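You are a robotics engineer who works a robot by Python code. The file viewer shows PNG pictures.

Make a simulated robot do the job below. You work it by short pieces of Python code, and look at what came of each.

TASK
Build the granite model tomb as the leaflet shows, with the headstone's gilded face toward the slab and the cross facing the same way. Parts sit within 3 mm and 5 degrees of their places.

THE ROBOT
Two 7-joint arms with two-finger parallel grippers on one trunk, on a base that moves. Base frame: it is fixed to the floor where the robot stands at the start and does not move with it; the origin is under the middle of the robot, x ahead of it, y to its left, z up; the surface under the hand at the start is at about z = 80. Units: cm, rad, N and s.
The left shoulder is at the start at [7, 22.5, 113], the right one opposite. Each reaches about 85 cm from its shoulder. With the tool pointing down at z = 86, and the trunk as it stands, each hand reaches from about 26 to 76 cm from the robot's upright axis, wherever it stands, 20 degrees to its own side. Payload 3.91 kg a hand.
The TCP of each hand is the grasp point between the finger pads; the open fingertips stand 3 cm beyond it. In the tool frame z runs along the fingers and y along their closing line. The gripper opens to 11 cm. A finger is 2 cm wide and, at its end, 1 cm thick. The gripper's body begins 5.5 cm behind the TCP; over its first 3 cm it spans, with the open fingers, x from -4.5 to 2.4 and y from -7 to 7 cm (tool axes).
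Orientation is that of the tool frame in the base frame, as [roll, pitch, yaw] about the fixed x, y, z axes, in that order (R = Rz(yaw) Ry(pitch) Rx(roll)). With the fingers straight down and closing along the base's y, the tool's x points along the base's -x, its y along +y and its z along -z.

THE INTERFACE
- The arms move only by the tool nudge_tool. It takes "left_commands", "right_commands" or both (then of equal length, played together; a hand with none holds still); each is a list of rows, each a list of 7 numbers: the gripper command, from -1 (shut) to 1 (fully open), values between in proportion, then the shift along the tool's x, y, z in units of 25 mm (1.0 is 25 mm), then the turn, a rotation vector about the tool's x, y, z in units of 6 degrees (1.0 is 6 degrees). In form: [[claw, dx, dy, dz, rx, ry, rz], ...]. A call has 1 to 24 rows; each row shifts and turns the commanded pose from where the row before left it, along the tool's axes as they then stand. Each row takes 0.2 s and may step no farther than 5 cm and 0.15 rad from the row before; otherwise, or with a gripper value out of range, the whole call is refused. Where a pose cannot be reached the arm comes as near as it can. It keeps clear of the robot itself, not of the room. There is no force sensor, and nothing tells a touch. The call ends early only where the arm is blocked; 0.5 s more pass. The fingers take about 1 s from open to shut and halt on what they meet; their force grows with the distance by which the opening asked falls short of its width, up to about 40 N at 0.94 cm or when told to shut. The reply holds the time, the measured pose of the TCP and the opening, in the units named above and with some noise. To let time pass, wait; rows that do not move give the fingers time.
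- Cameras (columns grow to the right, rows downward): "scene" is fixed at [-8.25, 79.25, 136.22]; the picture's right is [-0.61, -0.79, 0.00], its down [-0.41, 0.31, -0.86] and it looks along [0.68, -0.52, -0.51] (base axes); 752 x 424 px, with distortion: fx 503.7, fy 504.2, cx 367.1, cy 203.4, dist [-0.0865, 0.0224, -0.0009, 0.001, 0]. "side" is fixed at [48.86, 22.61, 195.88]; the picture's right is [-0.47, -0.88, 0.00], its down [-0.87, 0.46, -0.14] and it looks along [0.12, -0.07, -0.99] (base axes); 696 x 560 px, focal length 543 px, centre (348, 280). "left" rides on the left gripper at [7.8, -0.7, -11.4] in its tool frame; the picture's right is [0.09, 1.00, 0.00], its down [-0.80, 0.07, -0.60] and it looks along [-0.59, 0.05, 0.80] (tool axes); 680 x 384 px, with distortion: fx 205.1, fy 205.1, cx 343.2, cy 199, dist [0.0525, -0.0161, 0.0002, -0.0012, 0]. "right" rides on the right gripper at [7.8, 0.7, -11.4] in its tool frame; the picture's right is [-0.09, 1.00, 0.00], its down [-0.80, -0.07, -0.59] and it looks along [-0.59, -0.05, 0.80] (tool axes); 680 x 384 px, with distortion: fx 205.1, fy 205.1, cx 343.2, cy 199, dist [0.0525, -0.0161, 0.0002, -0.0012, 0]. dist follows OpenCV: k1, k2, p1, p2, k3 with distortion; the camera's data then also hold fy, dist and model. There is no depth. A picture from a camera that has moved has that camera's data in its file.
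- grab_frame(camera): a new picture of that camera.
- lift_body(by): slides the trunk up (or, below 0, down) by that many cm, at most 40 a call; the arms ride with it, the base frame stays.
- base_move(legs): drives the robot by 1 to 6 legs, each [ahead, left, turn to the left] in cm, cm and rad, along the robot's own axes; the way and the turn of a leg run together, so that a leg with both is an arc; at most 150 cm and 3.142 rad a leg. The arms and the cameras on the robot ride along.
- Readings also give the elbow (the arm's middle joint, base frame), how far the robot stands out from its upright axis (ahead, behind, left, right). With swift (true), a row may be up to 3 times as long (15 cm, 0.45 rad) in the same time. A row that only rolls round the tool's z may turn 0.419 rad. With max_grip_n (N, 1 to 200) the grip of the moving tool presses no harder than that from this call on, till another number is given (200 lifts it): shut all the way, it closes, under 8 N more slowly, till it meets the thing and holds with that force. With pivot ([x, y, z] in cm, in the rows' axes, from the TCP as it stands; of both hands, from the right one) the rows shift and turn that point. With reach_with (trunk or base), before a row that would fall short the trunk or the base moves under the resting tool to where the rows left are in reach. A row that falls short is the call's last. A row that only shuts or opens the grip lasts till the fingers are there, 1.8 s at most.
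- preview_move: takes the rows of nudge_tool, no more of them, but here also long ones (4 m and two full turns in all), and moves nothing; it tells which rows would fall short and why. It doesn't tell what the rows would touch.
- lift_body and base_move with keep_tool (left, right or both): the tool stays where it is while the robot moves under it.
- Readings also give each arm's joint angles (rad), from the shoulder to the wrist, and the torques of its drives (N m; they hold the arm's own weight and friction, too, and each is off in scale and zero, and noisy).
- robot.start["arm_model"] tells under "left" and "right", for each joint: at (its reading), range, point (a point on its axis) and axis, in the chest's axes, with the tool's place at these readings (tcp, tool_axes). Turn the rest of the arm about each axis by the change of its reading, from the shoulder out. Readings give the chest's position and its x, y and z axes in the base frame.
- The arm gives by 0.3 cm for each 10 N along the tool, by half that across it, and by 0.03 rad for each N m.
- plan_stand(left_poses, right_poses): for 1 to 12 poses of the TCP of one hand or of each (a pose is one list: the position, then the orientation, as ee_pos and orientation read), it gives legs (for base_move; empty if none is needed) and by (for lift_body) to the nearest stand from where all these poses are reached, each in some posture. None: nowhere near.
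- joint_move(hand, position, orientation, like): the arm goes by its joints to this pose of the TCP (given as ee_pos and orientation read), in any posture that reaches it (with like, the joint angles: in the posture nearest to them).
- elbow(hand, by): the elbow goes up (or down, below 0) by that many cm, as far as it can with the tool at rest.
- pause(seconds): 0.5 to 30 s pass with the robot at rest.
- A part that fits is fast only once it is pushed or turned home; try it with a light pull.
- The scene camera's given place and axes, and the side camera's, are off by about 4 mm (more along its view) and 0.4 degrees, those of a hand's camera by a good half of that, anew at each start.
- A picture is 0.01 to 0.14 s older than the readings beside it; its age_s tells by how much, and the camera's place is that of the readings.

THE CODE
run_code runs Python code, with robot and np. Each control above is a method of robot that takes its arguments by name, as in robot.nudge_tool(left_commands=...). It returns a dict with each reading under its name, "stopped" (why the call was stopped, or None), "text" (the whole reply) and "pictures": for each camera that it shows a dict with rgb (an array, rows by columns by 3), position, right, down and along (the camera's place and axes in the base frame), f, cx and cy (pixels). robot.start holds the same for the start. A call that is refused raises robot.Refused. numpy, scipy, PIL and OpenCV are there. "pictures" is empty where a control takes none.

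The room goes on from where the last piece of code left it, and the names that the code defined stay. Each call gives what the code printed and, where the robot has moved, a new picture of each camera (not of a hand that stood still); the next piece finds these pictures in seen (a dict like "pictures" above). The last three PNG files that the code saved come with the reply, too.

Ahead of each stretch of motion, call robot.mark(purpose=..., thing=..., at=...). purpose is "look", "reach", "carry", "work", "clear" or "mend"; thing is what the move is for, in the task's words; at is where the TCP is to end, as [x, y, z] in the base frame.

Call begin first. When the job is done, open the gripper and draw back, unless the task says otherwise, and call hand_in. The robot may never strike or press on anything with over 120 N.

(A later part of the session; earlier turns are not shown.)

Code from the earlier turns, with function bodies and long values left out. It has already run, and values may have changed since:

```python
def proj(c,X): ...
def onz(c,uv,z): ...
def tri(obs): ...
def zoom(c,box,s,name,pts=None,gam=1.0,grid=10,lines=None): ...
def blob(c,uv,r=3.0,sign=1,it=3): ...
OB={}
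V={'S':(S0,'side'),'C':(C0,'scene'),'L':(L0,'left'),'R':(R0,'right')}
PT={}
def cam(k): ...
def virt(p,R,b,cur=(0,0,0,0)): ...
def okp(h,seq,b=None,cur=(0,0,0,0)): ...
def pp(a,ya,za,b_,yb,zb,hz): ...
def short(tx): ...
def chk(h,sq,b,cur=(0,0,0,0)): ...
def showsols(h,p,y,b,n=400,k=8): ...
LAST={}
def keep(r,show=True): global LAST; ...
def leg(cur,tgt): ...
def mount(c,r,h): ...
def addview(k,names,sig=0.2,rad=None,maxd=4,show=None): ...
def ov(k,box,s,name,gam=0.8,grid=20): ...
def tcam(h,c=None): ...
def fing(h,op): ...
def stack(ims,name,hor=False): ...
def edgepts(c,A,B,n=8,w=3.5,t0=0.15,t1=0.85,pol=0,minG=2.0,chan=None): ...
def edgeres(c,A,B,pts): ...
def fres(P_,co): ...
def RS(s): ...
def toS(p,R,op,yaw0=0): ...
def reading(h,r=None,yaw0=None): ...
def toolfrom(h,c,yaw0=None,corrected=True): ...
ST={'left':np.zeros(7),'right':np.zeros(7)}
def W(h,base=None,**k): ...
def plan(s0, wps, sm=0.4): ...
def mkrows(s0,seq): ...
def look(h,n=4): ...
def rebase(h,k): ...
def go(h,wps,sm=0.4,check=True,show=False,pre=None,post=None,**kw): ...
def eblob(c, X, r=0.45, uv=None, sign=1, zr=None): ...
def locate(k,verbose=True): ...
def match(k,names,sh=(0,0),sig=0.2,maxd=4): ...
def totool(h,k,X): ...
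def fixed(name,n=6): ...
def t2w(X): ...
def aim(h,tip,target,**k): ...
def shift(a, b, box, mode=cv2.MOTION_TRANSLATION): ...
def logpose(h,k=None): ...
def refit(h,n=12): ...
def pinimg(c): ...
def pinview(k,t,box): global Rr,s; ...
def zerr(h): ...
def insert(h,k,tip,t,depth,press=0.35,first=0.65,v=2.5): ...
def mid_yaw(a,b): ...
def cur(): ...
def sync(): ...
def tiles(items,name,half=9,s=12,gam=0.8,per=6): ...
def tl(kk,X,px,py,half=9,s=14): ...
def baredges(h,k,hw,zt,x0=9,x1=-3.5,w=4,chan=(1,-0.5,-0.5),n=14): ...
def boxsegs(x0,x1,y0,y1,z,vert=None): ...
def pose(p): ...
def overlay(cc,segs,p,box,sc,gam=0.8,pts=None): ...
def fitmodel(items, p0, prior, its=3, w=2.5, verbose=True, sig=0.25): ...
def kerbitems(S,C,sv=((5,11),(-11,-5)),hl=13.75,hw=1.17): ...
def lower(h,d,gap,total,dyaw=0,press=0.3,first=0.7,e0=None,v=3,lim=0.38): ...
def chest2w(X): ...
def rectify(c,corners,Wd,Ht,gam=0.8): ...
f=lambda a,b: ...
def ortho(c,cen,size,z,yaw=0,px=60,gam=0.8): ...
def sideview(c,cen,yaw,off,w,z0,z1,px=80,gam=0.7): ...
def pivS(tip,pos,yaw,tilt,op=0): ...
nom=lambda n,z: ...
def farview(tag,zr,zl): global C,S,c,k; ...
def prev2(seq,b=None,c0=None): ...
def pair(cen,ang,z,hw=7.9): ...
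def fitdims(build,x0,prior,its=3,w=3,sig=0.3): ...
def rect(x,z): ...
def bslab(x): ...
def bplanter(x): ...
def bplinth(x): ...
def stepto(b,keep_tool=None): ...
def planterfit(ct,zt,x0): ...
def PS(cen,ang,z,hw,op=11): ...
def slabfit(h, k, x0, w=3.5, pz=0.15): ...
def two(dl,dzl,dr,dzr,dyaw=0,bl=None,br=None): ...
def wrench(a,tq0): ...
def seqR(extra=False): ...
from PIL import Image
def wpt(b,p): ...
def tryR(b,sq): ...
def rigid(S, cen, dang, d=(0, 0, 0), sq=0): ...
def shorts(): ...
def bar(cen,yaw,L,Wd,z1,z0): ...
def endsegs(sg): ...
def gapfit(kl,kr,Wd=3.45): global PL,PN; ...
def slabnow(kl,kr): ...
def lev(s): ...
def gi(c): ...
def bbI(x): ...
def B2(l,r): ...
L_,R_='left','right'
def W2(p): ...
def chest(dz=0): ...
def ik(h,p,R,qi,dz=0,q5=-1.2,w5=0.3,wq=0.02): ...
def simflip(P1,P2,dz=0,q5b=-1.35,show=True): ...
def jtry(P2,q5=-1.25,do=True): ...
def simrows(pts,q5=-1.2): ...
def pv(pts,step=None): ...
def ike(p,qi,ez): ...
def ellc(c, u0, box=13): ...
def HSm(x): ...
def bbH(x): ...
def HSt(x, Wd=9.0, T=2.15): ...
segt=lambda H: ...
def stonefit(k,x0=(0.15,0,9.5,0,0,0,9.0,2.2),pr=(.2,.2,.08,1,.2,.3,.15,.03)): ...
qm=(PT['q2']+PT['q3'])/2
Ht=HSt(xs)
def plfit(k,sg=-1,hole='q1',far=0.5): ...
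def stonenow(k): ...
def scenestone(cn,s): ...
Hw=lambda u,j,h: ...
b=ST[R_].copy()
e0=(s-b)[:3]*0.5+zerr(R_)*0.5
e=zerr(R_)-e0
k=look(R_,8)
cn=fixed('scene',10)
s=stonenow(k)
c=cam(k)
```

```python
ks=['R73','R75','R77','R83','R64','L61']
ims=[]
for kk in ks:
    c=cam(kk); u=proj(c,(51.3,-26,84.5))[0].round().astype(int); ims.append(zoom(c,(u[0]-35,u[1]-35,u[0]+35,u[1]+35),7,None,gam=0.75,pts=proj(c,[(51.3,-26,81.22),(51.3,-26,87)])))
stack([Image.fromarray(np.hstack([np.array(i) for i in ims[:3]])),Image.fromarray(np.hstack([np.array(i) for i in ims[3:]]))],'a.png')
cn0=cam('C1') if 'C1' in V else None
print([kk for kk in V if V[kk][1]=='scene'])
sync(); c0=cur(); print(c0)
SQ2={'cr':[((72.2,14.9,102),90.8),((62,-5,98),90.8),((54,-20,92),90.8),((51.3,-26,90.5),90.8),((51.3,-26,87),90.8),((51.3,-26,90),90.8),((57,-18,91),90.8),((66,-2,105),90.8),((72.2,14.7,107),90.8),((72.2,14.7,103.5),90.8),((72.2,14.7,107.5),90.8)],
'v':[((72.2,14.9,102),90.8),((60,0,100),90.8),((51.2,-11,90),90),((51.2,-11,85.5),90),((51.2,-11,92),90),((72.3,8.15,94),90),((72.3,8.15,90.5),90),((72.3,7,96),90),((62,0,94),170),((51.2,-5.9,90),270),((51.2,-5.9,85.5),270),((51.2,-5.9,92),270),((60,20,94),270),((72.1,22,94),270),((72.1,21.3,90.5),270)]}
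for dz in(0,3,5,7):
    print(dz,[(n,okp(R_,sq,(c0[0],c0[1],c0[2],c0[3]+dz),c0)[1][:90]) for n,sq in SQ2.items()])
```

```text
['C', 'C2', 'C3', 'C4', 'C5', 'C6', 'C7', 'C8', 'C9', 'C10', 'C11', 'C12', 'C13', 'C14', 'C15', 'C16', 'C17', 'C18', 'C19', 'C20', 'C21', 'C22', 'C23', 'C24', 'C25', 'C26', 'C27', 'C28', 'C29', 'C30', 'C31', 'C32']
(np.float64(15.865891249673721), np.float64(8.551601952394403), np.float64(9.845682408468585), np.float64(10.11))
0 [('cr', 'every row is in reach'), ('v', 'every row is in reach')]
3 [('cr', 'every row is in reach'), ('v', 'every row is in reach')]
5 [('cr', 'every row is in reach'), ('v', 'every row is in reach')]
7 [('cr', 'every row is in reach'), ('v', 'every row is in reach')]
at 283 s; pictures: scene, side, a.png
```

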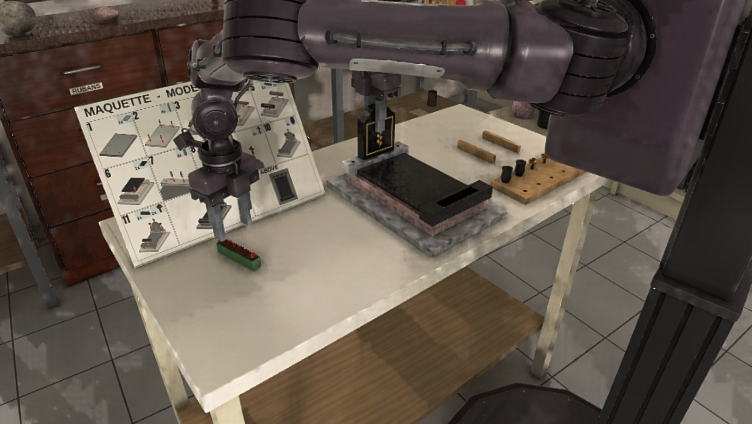

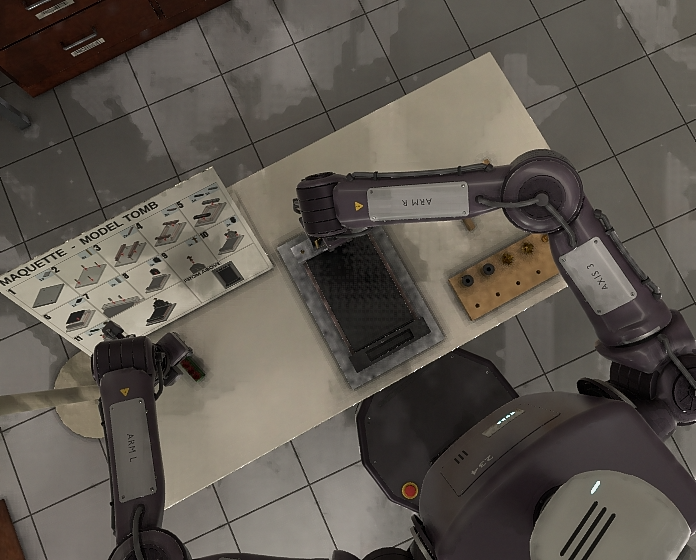

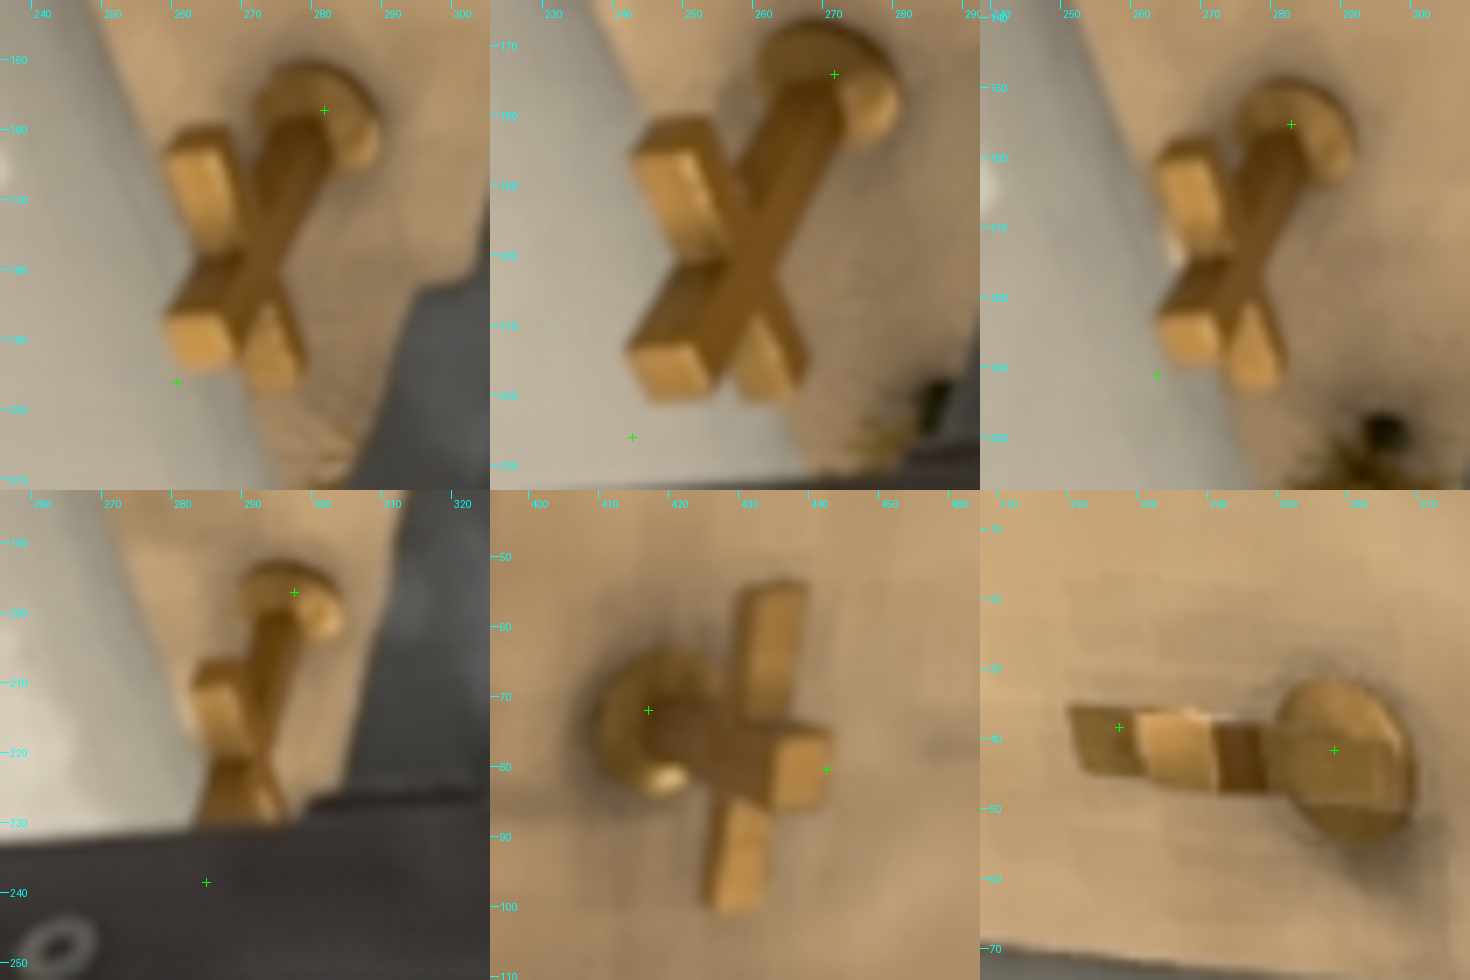

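```python
for kk,ns in(('R73',['th4']),('R75',['th4']),('R77',['th5']),('R83',[])):
    if ns:
        match(kk,ns); locate(kk,False)
for n,obs in {'top':[('R73',(264.3,190.5)),('R75',(248.3,217)),('R77',(268.6,185.8)),('R64',(439,80.5))],
 'armR':[('R73',(262.5,163.0)),('R75',(247,185)),('R77',(267.3,161.2)),('R64',(436.3,53.6))],
 'armL':[('R73',(275.0,197.3)),('R75',(262.8,221)),('R77',(278,193.1)),('R64',(430.8,100.6))],
 'collar':[('R73',(280.5,159)),('R75',(270.5,176.5)),('R77',(283.5,157)),('R64',(419,73.5)),('L61',(260,43))]}.items():
    X,res=tri([(cam(kk),np.array(u)) for kk,u in obs]); print(n,X.round(2),res.round(1))
c=cam('R75'); print(np.linalg.norm(np.diff(onz(c,np.array([[260.3,173],[281,178]]),81.5),axis=0)))
c=cam('R64'); print(onz(c,np.array([[435,80.5],[442.7,80.5],[439,75],[439,86]]),86.3))
```

```text
top [ 51.27 -25.94  86.28] [ 0.6 -0.1  0.6  0.2 -1.   0.4 -0.2 -0.4]
armR [ 51.28 -27.39  85.08] [ 0.9  0.1  0.3  0.5 -1.3 -0.8 -0.   0.1]
armL [ 51.23 -24.5   85.15] [ 0.7  0.1  0.4  0.6 -0.4  0.2 -0.7 -1. ]
collar [ 51.33 -25.88  81.43] [ 0.7  0.4  0.7 -0.4 -1.   0.5 -1.7  0.4 -1.2 -0.7]
1.5576931462470933
[[ 51.53  -25.945  86.3  ]
 [ 51.001 -25.891  86.3  ]
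 [ 51.32  -26.247  86.3  ]
 [ 51.188 -25.577  86.3  ]]
at 283 s; pictures: none, as the robot has not moved
```

```python
robot.mark(purpose='clear',thing='headstone',at=[72.14,15.1,102.2])
r=go(R_,[],pre=4.2)
z0=cur()[3]; r=keep(robot.lift_body(by=6.7),False); print(r['stopped'],cur()[3]-z0)
for a in ST: ST[a][2]+=6.7; print(a,(reading(a)-ST[a]).round(2))
k=look(R_,8); c=cam(k); cn=fixed('scene',10); print(k,toolfrom(R_,c).round(2)); kH=k; plfit(k); c=cam(k)
ht=np.r_[qm[:2],97.75]
stack([zoom(c,(290,20,390,210),5,None,gam=0.6,pts=proj(c,[PT['q1'],ht])),zoom(cn,(345,85,410,170),11,None,gam=0.7,pts=proj(cn,[ht]))],'a.png',hor=True)
assert reading(R_)[2]>101.5
robot.mark(purpose='reach',thing='cross',at=[51.28,-25.93,86.3])
r=go(R_,[(W(R_,p=(70,9,102.5),op=4),16),(W(R_,p=(61,-7,98),op=3.2),22),(W(R_,p=(54,-20,93),op=3),22),(W(R_,p=(51.5,-25.3,91.8),op=3,yaw=91),14),(W(R_,p=(51.28,-25.93,90.1),op=3,yaw=91),5)])
k=look(R_,6); c=cam(k); print(k,toolfrom(R_,c).round(2),cur())
zoom(c,(290,100,400,220),9,'b.png',gam=0.75,pts=proj(c,[(51.28,-25.93,86.28),(51.3,-25.9,81.45),(51.28,-27.39,85.1)]))
```

```text
right rows 1 t 283.8 cmd [72.14 15.11 95.41 90.85  0.    0.    4.2 ] read-cmd [-0.06  0.04  0.17  0.11  0.29 -0.32 -0.02] q [ 1.84  0.08 -2.09  1.2  -1.18  0.42  1.29] tq [18.73, 2.1, 5.5, -4.35, 0.06, -0.2, -0.06]
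None 6.800000000000011
left [ 0.16  0.03 -0.27 -0.23 -0.05  0.05 -0.01]
right [-0.13  0.   -0.08  0.11  0.29 -0.32 -0.02]
R100 [ 72.07  15.07 101.9   91.12   0.33  -0.38   4.18]
plfit [0.02 0.01 0.01] [ 0.05 -0.12 -0.04  3.59] ['8:-0.0', '8:0.0', '8:-0.1'] [0.15 0.  ]
right rows 16 t 289.6 cmd [ 51.28 -25.93  90.1   91.     0.     0.     3.  ] read-cmd [ 0.1   0.26 -0.05 -0.04  0.51  0.1   0.  ] q [ 1.73  1.65 -2.25  2.09 -1.11 -0.26  0.54] tq [4.37, -1.71, 5.95, 0.86, 0.01, -0.08, -0.01]
R101 [ 51.5  -25.81  89.88  91.17   0.51  -0.05   3.  ] (np.float64(15.815884512596497), np.float64(8.201640782708557), np.float64(9.840037281080072), np.float64(17.409999999999997))
at 290 s; pictures: scene, right, left, side, a.png, b.png
```

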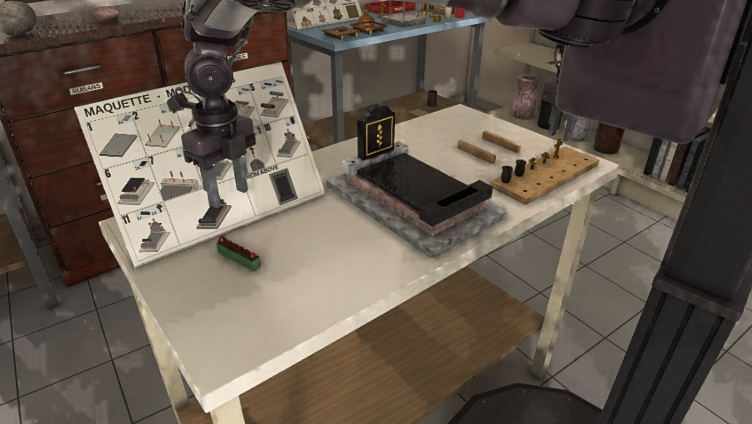

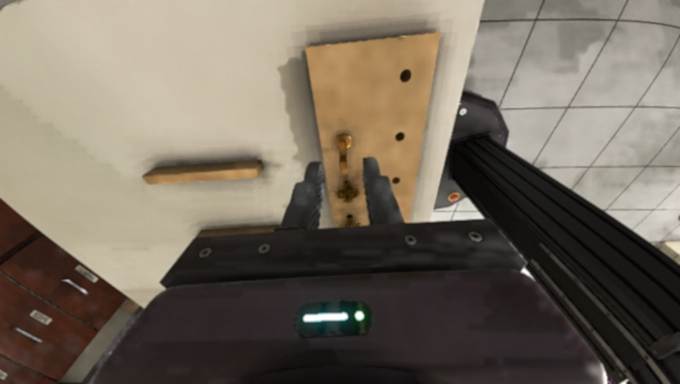

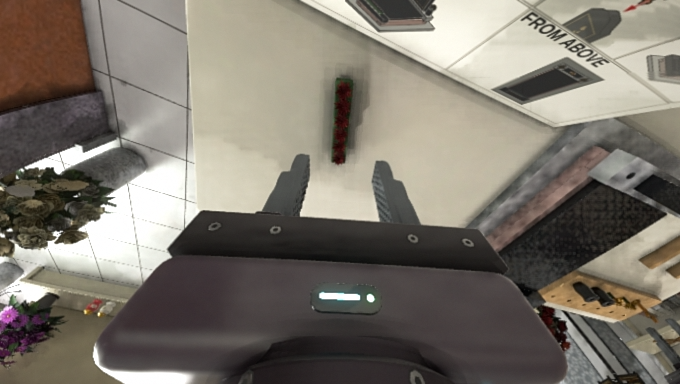

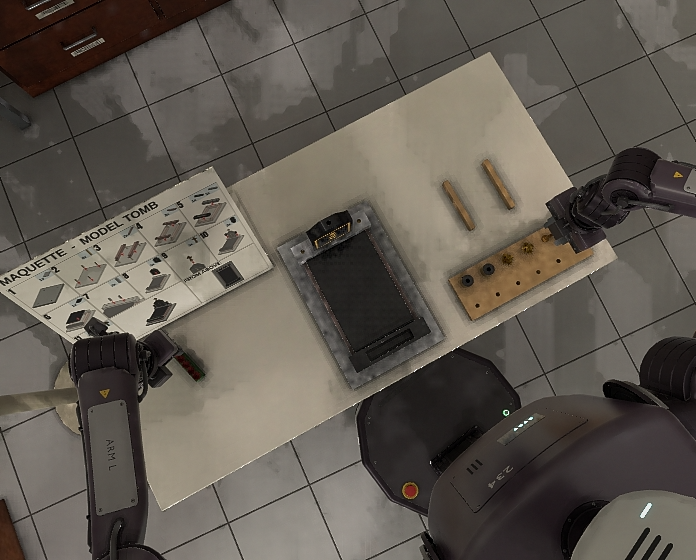

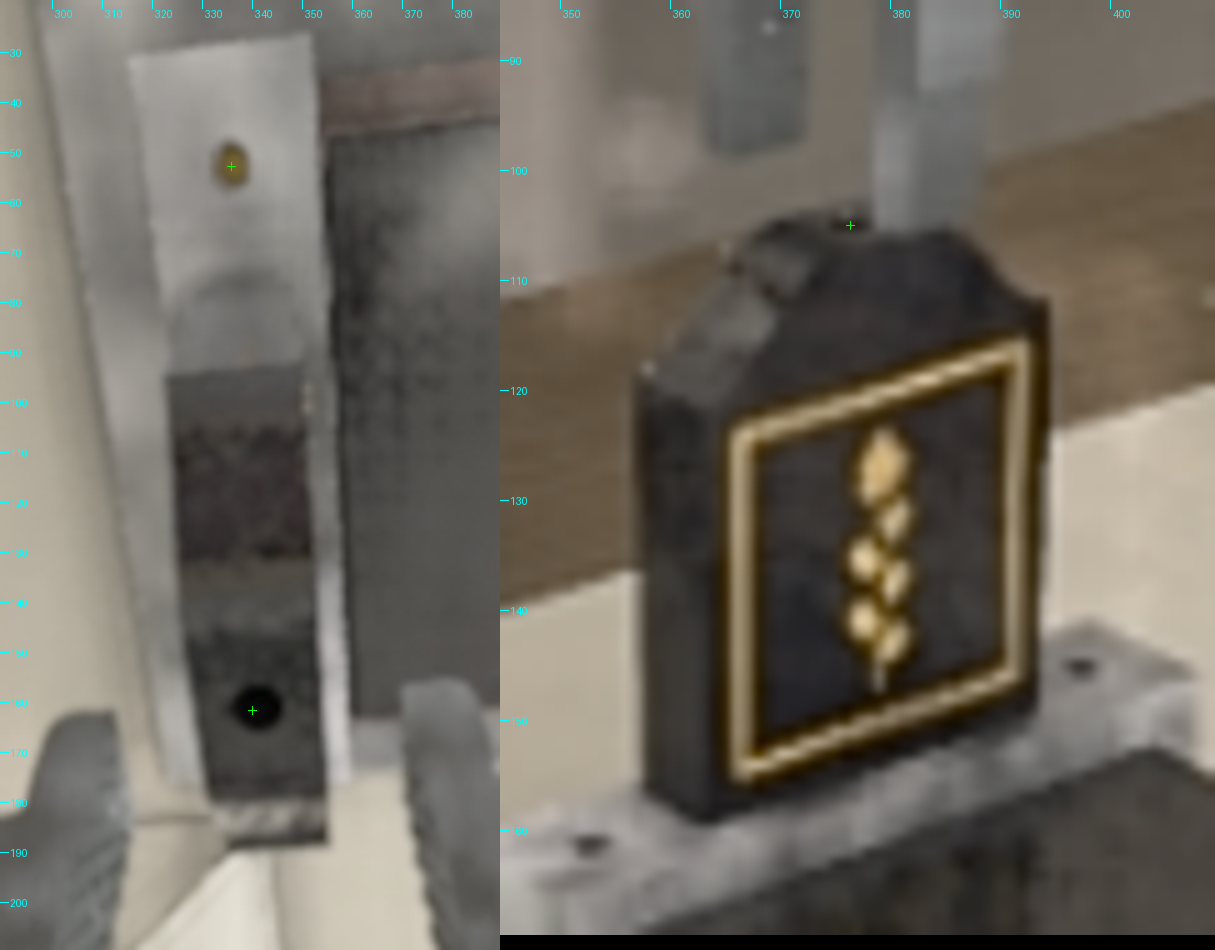

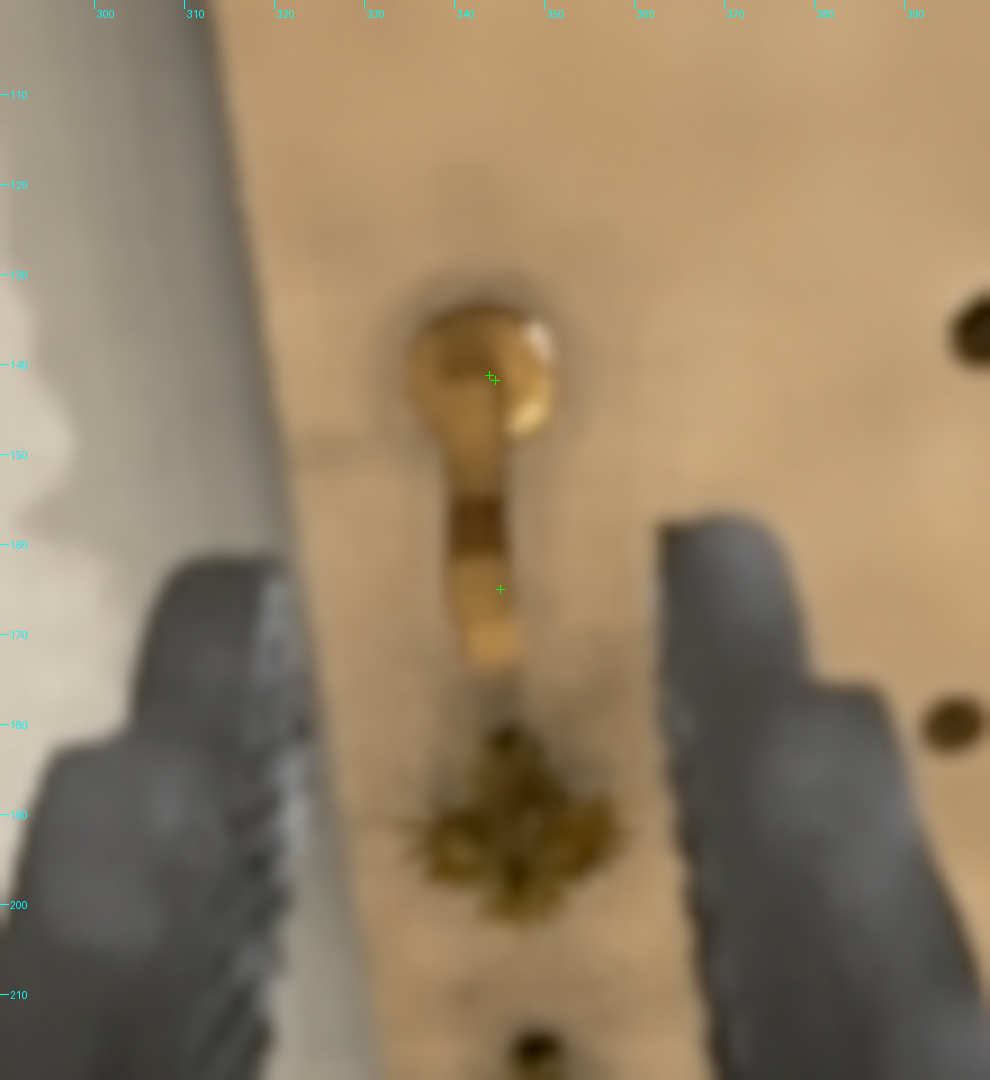

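```python
cH=cam(kH); uh=blob(cH,(341,161),r=6.5); PT['hh']=onz(cH,np.array([uh]),97.72)[0]; OB['hh']={}; print('stone hole',uh,PT['hh'])
cs=fixed('side',10); cnH=fixed('scene',10); print(onz(cs,np.array([blob(cs,proj(cs,PT['hh'])[0],r=3)]),97.72))
ST[R_][4]+=0.4
b=ST[R_].copy()
r=go(R_,[(W(R_,b,d=(-0.02,-0.12,-1.8),tilt=(0,0),op=2.6),5),(W(R_,b,d=(-0.02,-0.12,-3.7),tilt=(0,0),op=2.0),4)])
k=look(R_,6); ct0=tcam(R_,V[k][0]); print(toolfrom(R_,cam(k)).round(2))
zoom(ct0,(300,120,385,220),9,'a.png',gam=0.75,pts=proj(ct0,[(0,0,0),(0,0,4.85),(1.45,0,1.2)]))
```

```text
stone hole [341.124 160.802] [72.13  14.696 97.72 ]
[[72.232 14.849 97.72 ]]
right rows 7 t 291.7 cmd [ 51.26 -26.05  86.4   91.     0.     0.     2.  ] read-cmd [ 0.    0.14 -0.21  0.02 -0.06  0.03  0.48] q [ 1.64  1.56 -2.31  2.02 -0.95 -0.27  0.53] tq [5.73, -0.32, 5.58, 0.79, -0.02, -0.11, -0.07]
[ 51.47 -25.9   86.11  91.17   0.07   0.02   2.48]
at 292 s; pictures: scene, right, side, a.png
```

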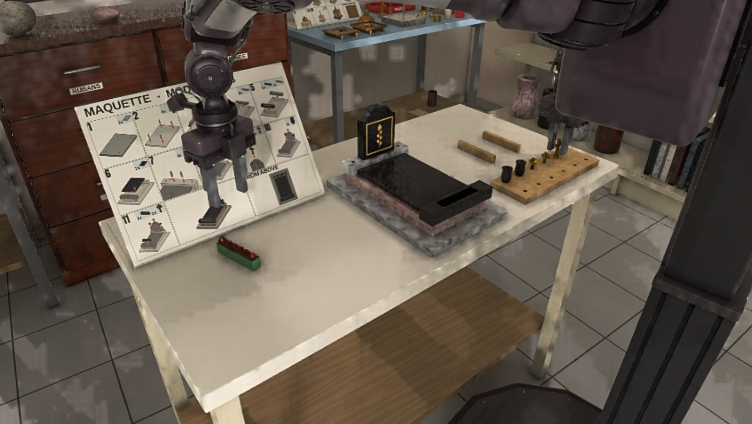

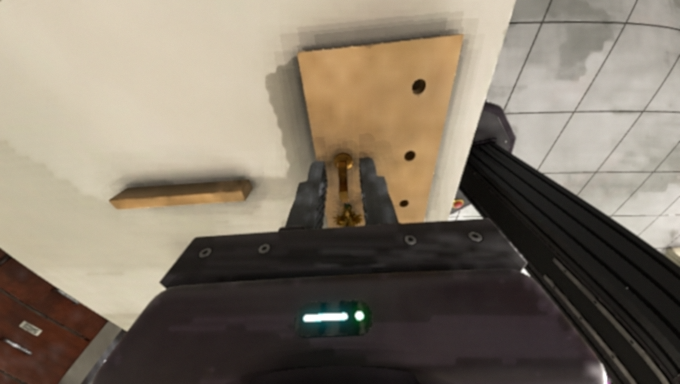

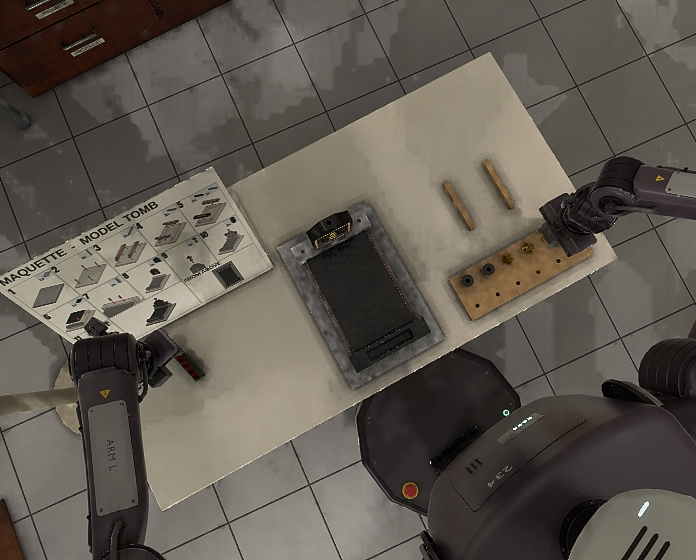

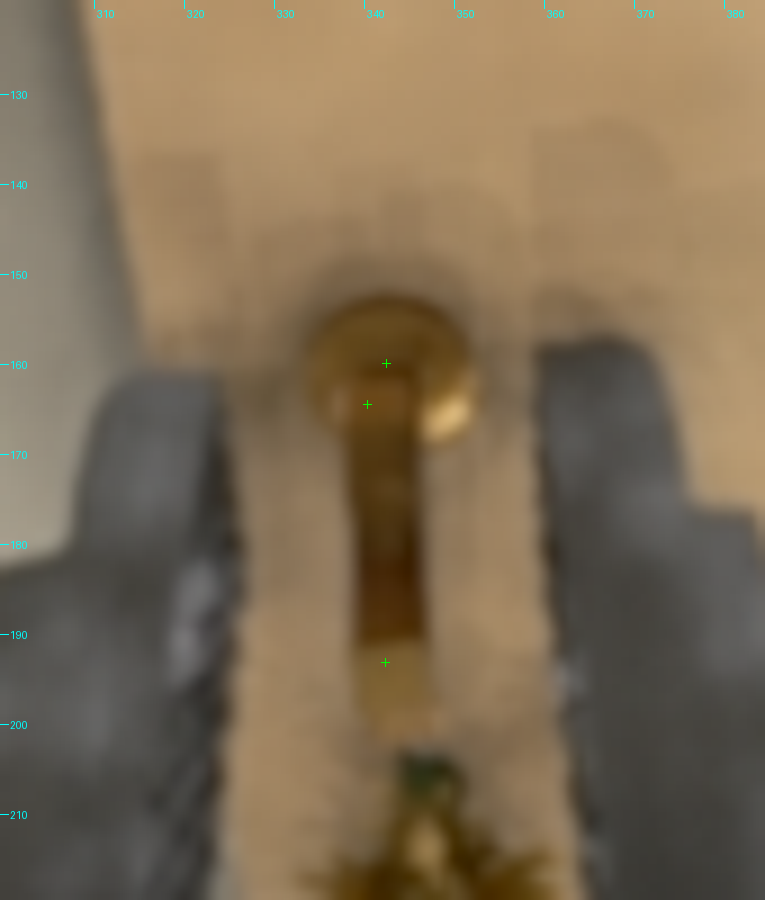

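```python
r=go(R_,[],pre=0); print(r['right_opening'])
kg=look(R_,6); sg=(toolfrom(R_,cam(kg))+reading(R_))/2; print(kg,sg.round(2)); ctg=tcam(R_,V[kg][0])
robot.mark(purpose='carry',thing='cross',at=[72.15,14.72,102.7])
r=go(R_,[(W(R_,d=(0,0,1.8)),3),(W(R_,d=(0,0,3.3)),7)])
k=look(R_,8); ct=tcam(R_,V[k][0]); print(k,r['right_opening']); cn=fixed('scene',10); s=toolfrom(R_,cam(k)); Rr=RS(s)
stack([zoom(c_,(320,130,365,210),11,None,gam=0.7,grid=5,pts=proj(ct,[(0,0,6.15),(0,0,4.9),(0.8,0,4.9)])) for c_ in(ctg,ct)]+[zoom(cn,(540,120,580,170),16,None,gam=0.7,grid=5,pts=proj(cn,[t2w((0,0,6.15)),t2w((0,0,4.9))]))],'a.png',hor=True)
```

```text
right rows 1 t 292.2 cmd [ 51.26 -26.05  86.4   91.     0.     0.     0.  ] read-cmd [ 0.03  0.19 -0.19  0.02  0.05  0.15  0.53] q [ 1.64  1.56 -2.31  2.02 -0.96 -0.27  0.53] tq [5.44, -0.69, 5.58, 0.8, 0.08, -0.23, -0.02]
0.53
R103 [ 51.39 -25.85  86.17  91.1    0.08   0.12   0.53]
right rows 7 t 293.9 cmd [ 51.26 -26.05  89.7   91.     0.     0.     0.  ] read-cmd [ 0.01  0.1  -0.09  0.02  0.05  0.15  0.52] q [ 1.69  1.64 -2.22  2.09 -1.1  -0.26  0.54] tq [4.77, -1.66, 5.84, 0.6, 0.0, -0.06, 0.05]
R104 0.52
at 294 s; pictures: scene, right, side, a.png
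```

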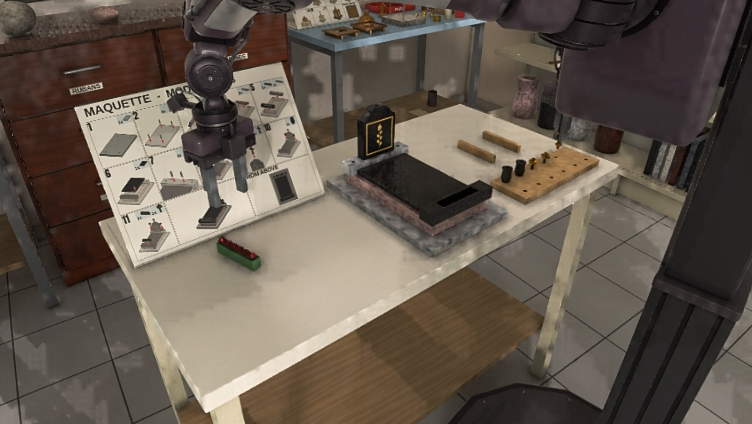

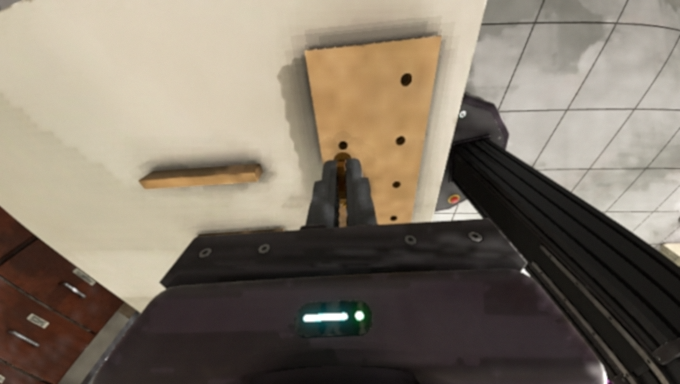

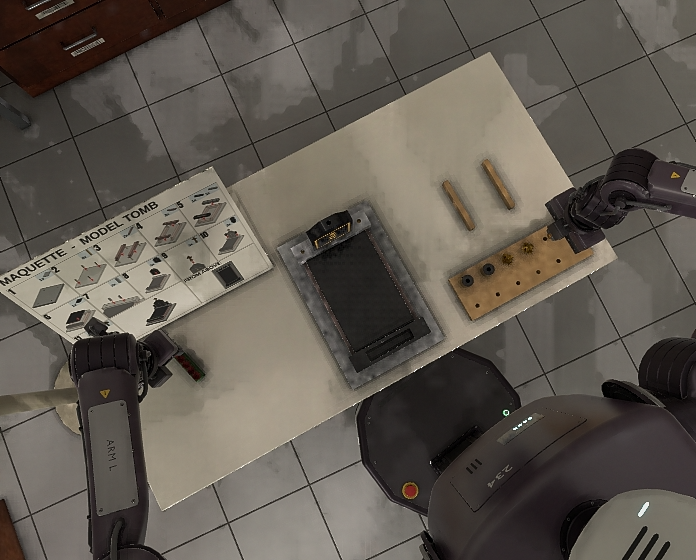

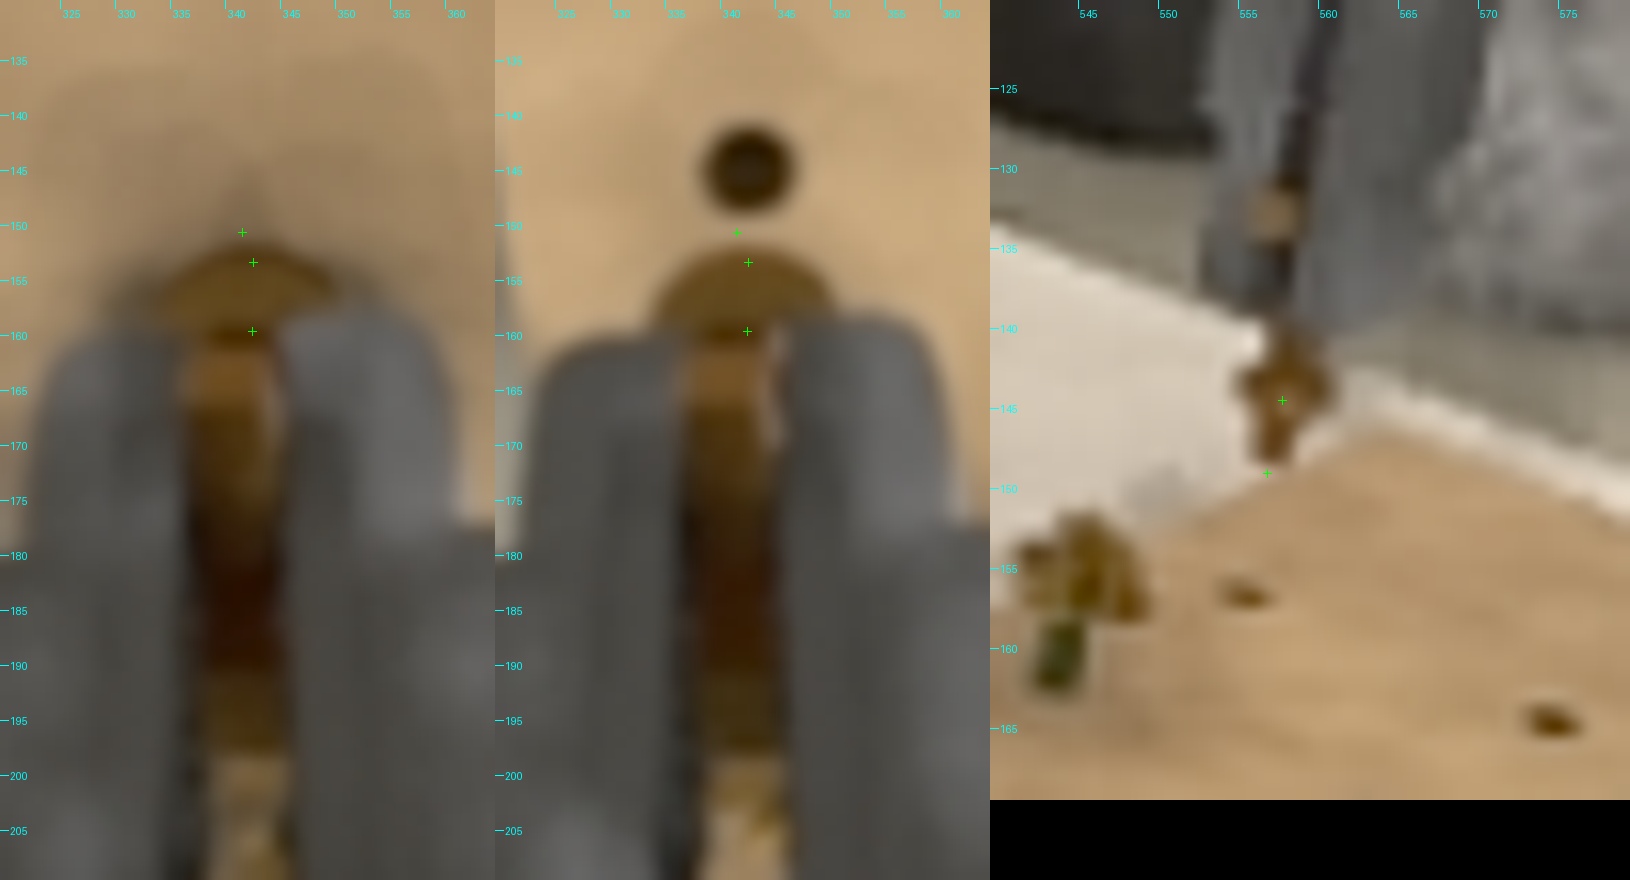

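```python
TIP=np.array([-0.06,0.0,5.95]); PT['hh']=np.array([72.16,14.73,97.72]); yw=90.85
r=go(R_,[(W(R_,p=(52.5,-25.7,92)),10),(W(R_,p=(58,-17,95)),18)],sm=0.3)
q=np.array(LAST['right_joint angles']); assert q[0]>1.2 and q[1]<1.45
r=go(R_,[(W(R_,p=(66,-1,105.5),yaw=yw),22),(W(R_,p=(71.8,13.8,107.3),yaw=yw),20),(aim(R_,TIP,PT['hh']+[0,0,1.9],yaw=yw),4)])
def crossnow(k,hole=True):
    plfit(k); c=cam(k); s=toolfrom(R_,c); X=s[:3]+RS(s)@TIP; print(k,'tool',s.round(2),'tip-hole',(X-PT['hh']).round(2))
    cn=fixed('scene',10)
    stack([zoom(c,(310,80,375,185),8,None,gam=0.45,pts=proj(c,[PT['hh'],X])),zoom(cn,(355,75,400,120),18,None,gam=0.7,grid=5,pts=proj(cn,[PT['hh'],X]))],'a.png',hor=True)
    return c,s,X
k=look(R_,8); c,s,X=crossnow(k)
```

```text
right rows 6 t 296.1 cmd [ 58. -17.  95.  91.   0.   0.   0.] read-cmd [ 0.14 -0.13 -0.04  0.02  0.05  0.15  0.52] q [ 1.73  1.28 -2.07  2.06 -1.24 -0.12  0.91] tq [8.97, -0.91, 6.81, -0.25, 0.08, -0.23, -0.03]
right rows 14 t 300.0 cmd [ 72.16  14.67 105.57  90.85   0.     0.     0.  ] read-cmd [ 0.06  0.18 -0.32  0.17 -0.06  0.15  0.52] q [ 1.88  0.09 -2.06  1.2  -1.25  0.45  1.25] tq [18.67, 2.02, 6.02, -4.1, 0.0, -0.29, 0.06]
plfit [0.01 0.01 0.01] [ 0.06 -0.09  0.03  3.61] ['8:-0.2', '8:0.0', '8:-0.0'] [ 0.01 -0.13]
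R105 tool [ 72.23  14.65 105.06  91.17  -0.11   0.11   0.52] tip-hole [ 0.06 -0.03  1.39]
at 300 s; pictures: scene, right, side, a.png
```

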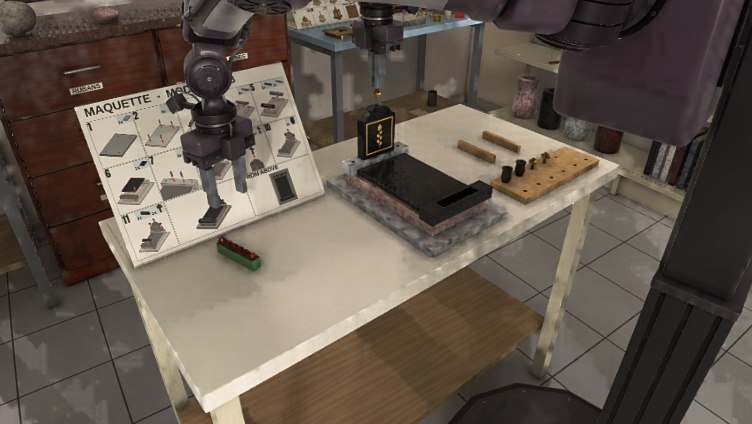

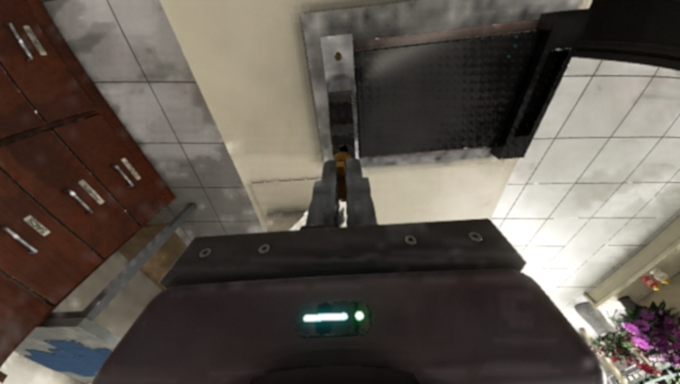

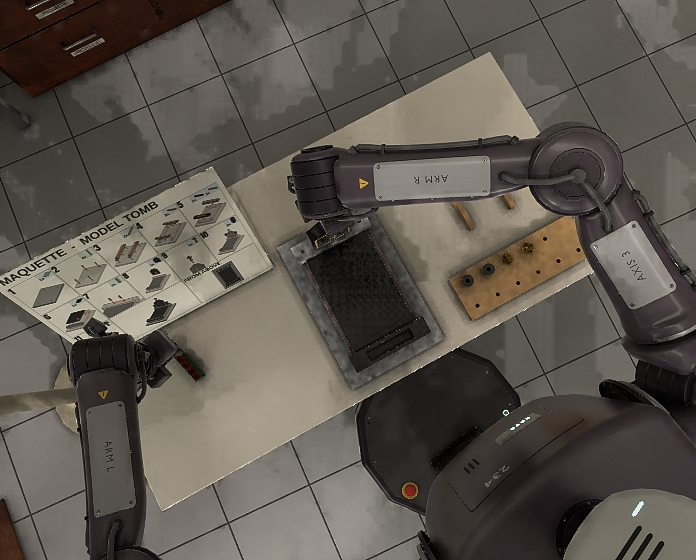

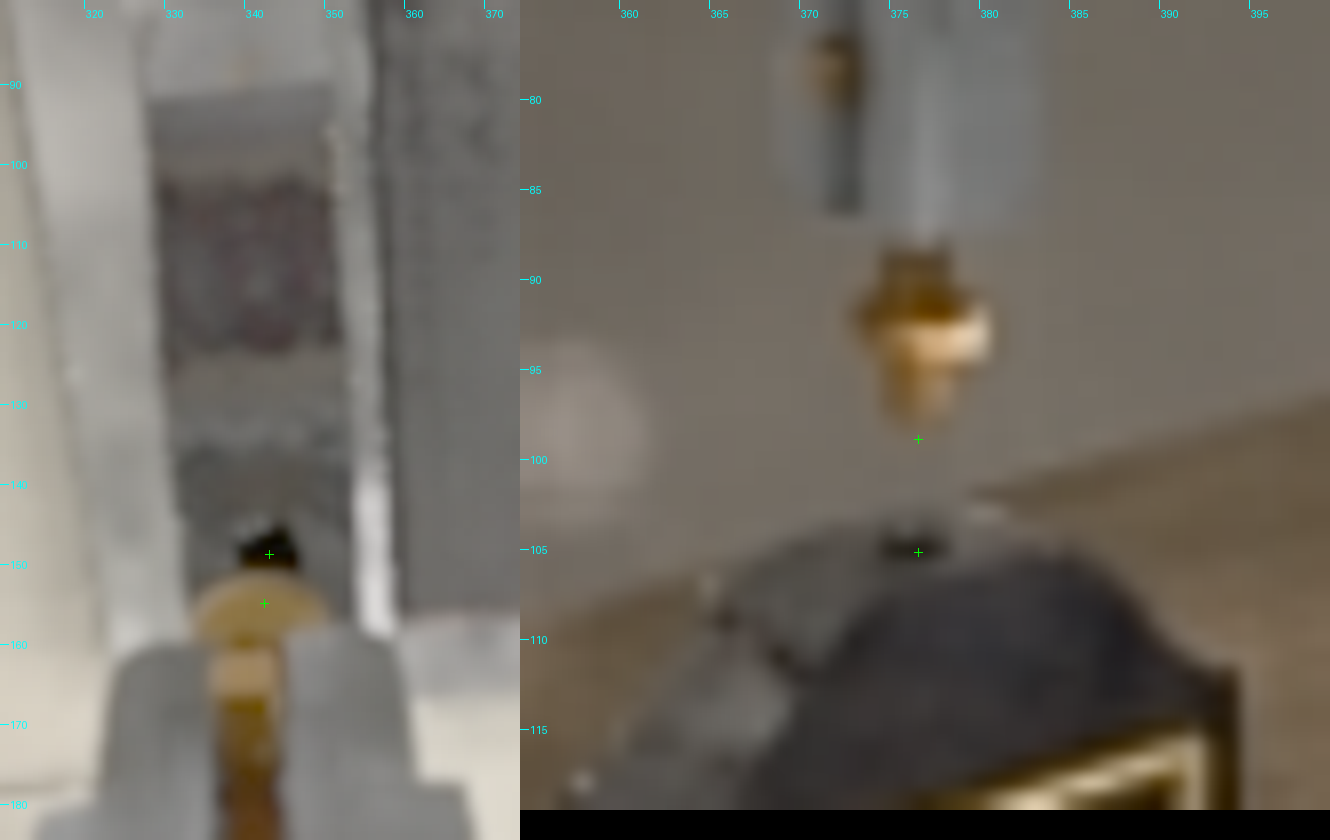

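```python
b=ST[R_].copy()
r=go(R_,[(W(R_,b,d=(-0.08,0.02,-0.6)),2.5),(W(R_,b,d=(-0.08,0.02,-1.25)),2.5)],sm=0.2)
k=look(R_,8); c,s,X=crossnow(k); off=X-PT['hh']
def finish(h,off,depth,press=0.3,first=0.55,gain=0.6):
    b=ST[h].copy(); e0=zerr(h); dx=-off[:2]*gain
    go(h,[(W(h,b,d=(dx[0],dx[1],-max(off[2],0)*0.5)),1),(W(h,b,d=(dx[0],dx[1],-off[2]-first)),1.5)],sm=0.2)
    e=zerr(h)-e0; print('entry',e.round(2))
    if e[2]>0.32: return False
    go(h,[(W(h,b,d=(dx[0],dx[1],-off[2]-depth-press)),2.5)],sm=0.2); print('end',(zerr(h)-e0).round(2)); return True
if np.linalg.norm(off[:2])<0.11:
    ok=finish(R_,off+[0,0,0.1],1.0); k=look(R_,8); c,s,X=crossnow(k)
```

```text
right rows 4 t 301.2 cmd [ 72.08  14.69 104.32  90.85   0.     0.     0.  ] read-cmd [-0.01  0.06 -0.15  0.17 -0.06  0.15  0.52] q [ 1.86  0.1  -2.06  1.2  -1.24  0.43  1.26] tq [18.1, 1.35, 6.17, -4.35, -0.02, -0.04, -0.04]
plfit [0.02 0.   0.01] [ 0.03 -0.15 -0.01  3.61] ['8:-0.1', '8:0.0', '8:-0.1'] [ 0.16 -0.07]
R106 tool [ 72.    14.59 103.95  91.18   0.01  -0.01   0.52] tip-hole [-0.16 -0.08  0.28]
at 301 s; pictures: scene, right, side, a.png
```

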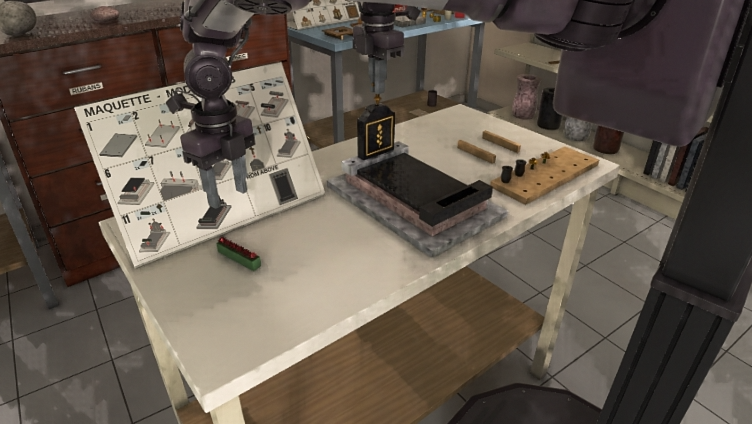

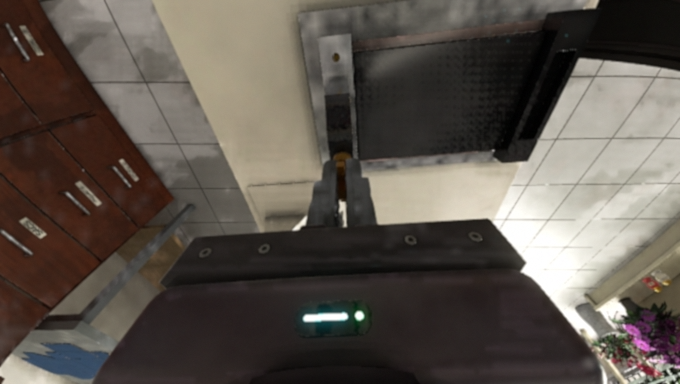

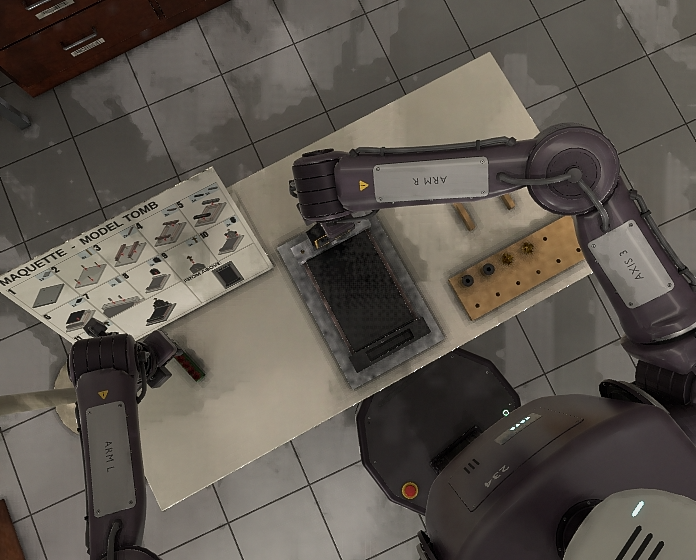

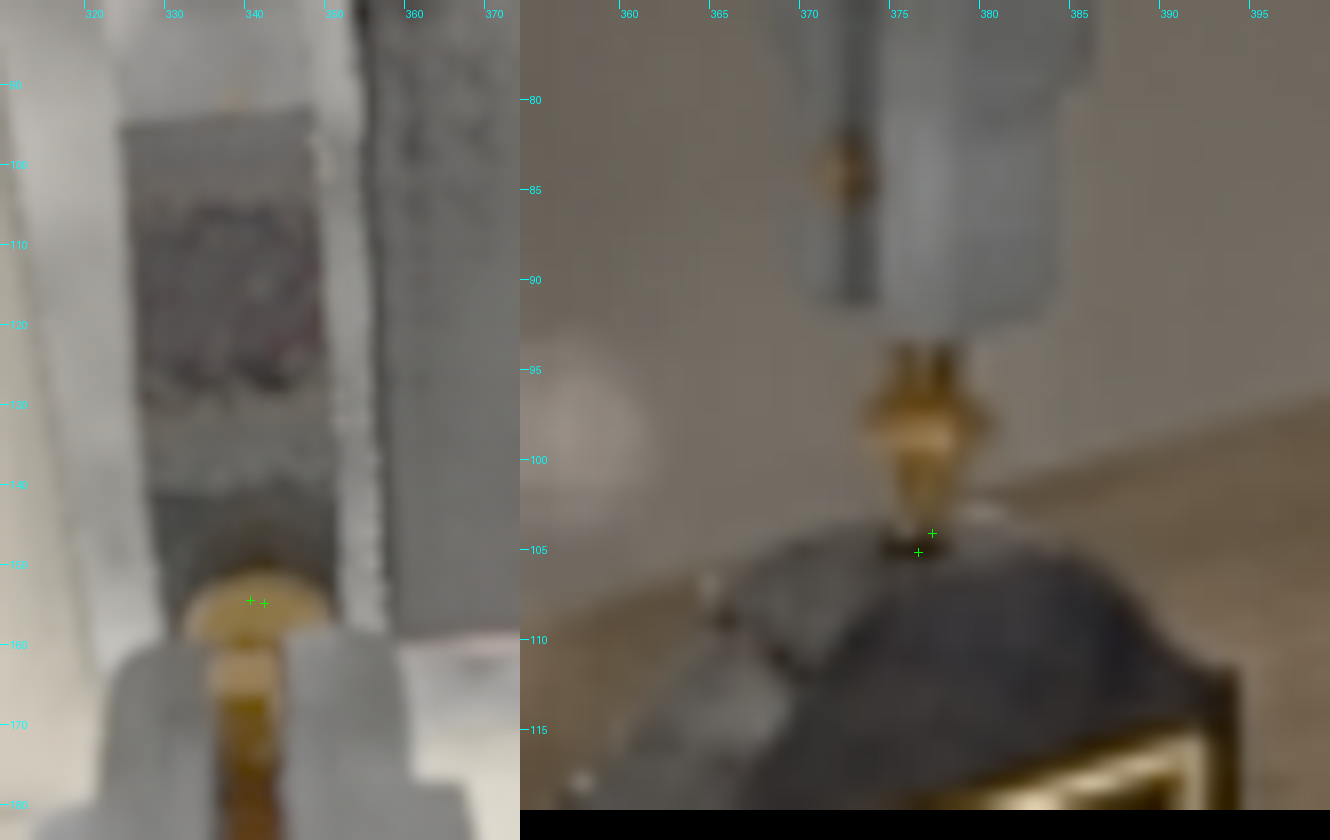

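```python
ok=finish(R_,off+[0,0,0.1],1.0,gain=0.65); k=look(R_,8); c,s,X=crossnow(k); print(ok)
```

```text
right rows 5 t 302.4 cmd [ 72.19  14.74 103.39  90.85   0.     0.     0.  ] read-cmd [-0.03  0.2  -0.18  0.17 -0.06  0.15  0.52] q [ 1.84  0.09 -2.06  1.19 -1.23  0.42  1.26] tq [17.52, 2.03, 6.09, -3.95, 0.08, -0.27, 0.05]
entry [-0.02  0.12  0.04]
right rows 3 t 303.3 cmd [ 72.19  14.74 102.64  90.85   0.     0.     0.  ] read-cmd [-0.01  0.2   0.13  0.17  0.06 -0.09  0.52] q [ 1.83  0.09 -2.07  1.18 -1.22  0.41  1.25] tq [14.25, 0.43, 4.34, -3.8, 0.24, -0.12, -0.04]
end [0.04 0.11 0.27]
plfit [0.02 0.01 0.01] [ 0.06 -0.17 -0.    3.6 ] ['8:-0.1', '8:-0.0', '8:-0.1'] [ 0.14 -0.07]
R107 tool [ 72.15  14.71 102.52  91.18  -0.    -0.08   0.52] tip-hole [-0.    0.04 -1.15]
True
at 303 s; pictures: scene, right, side, a.png
```

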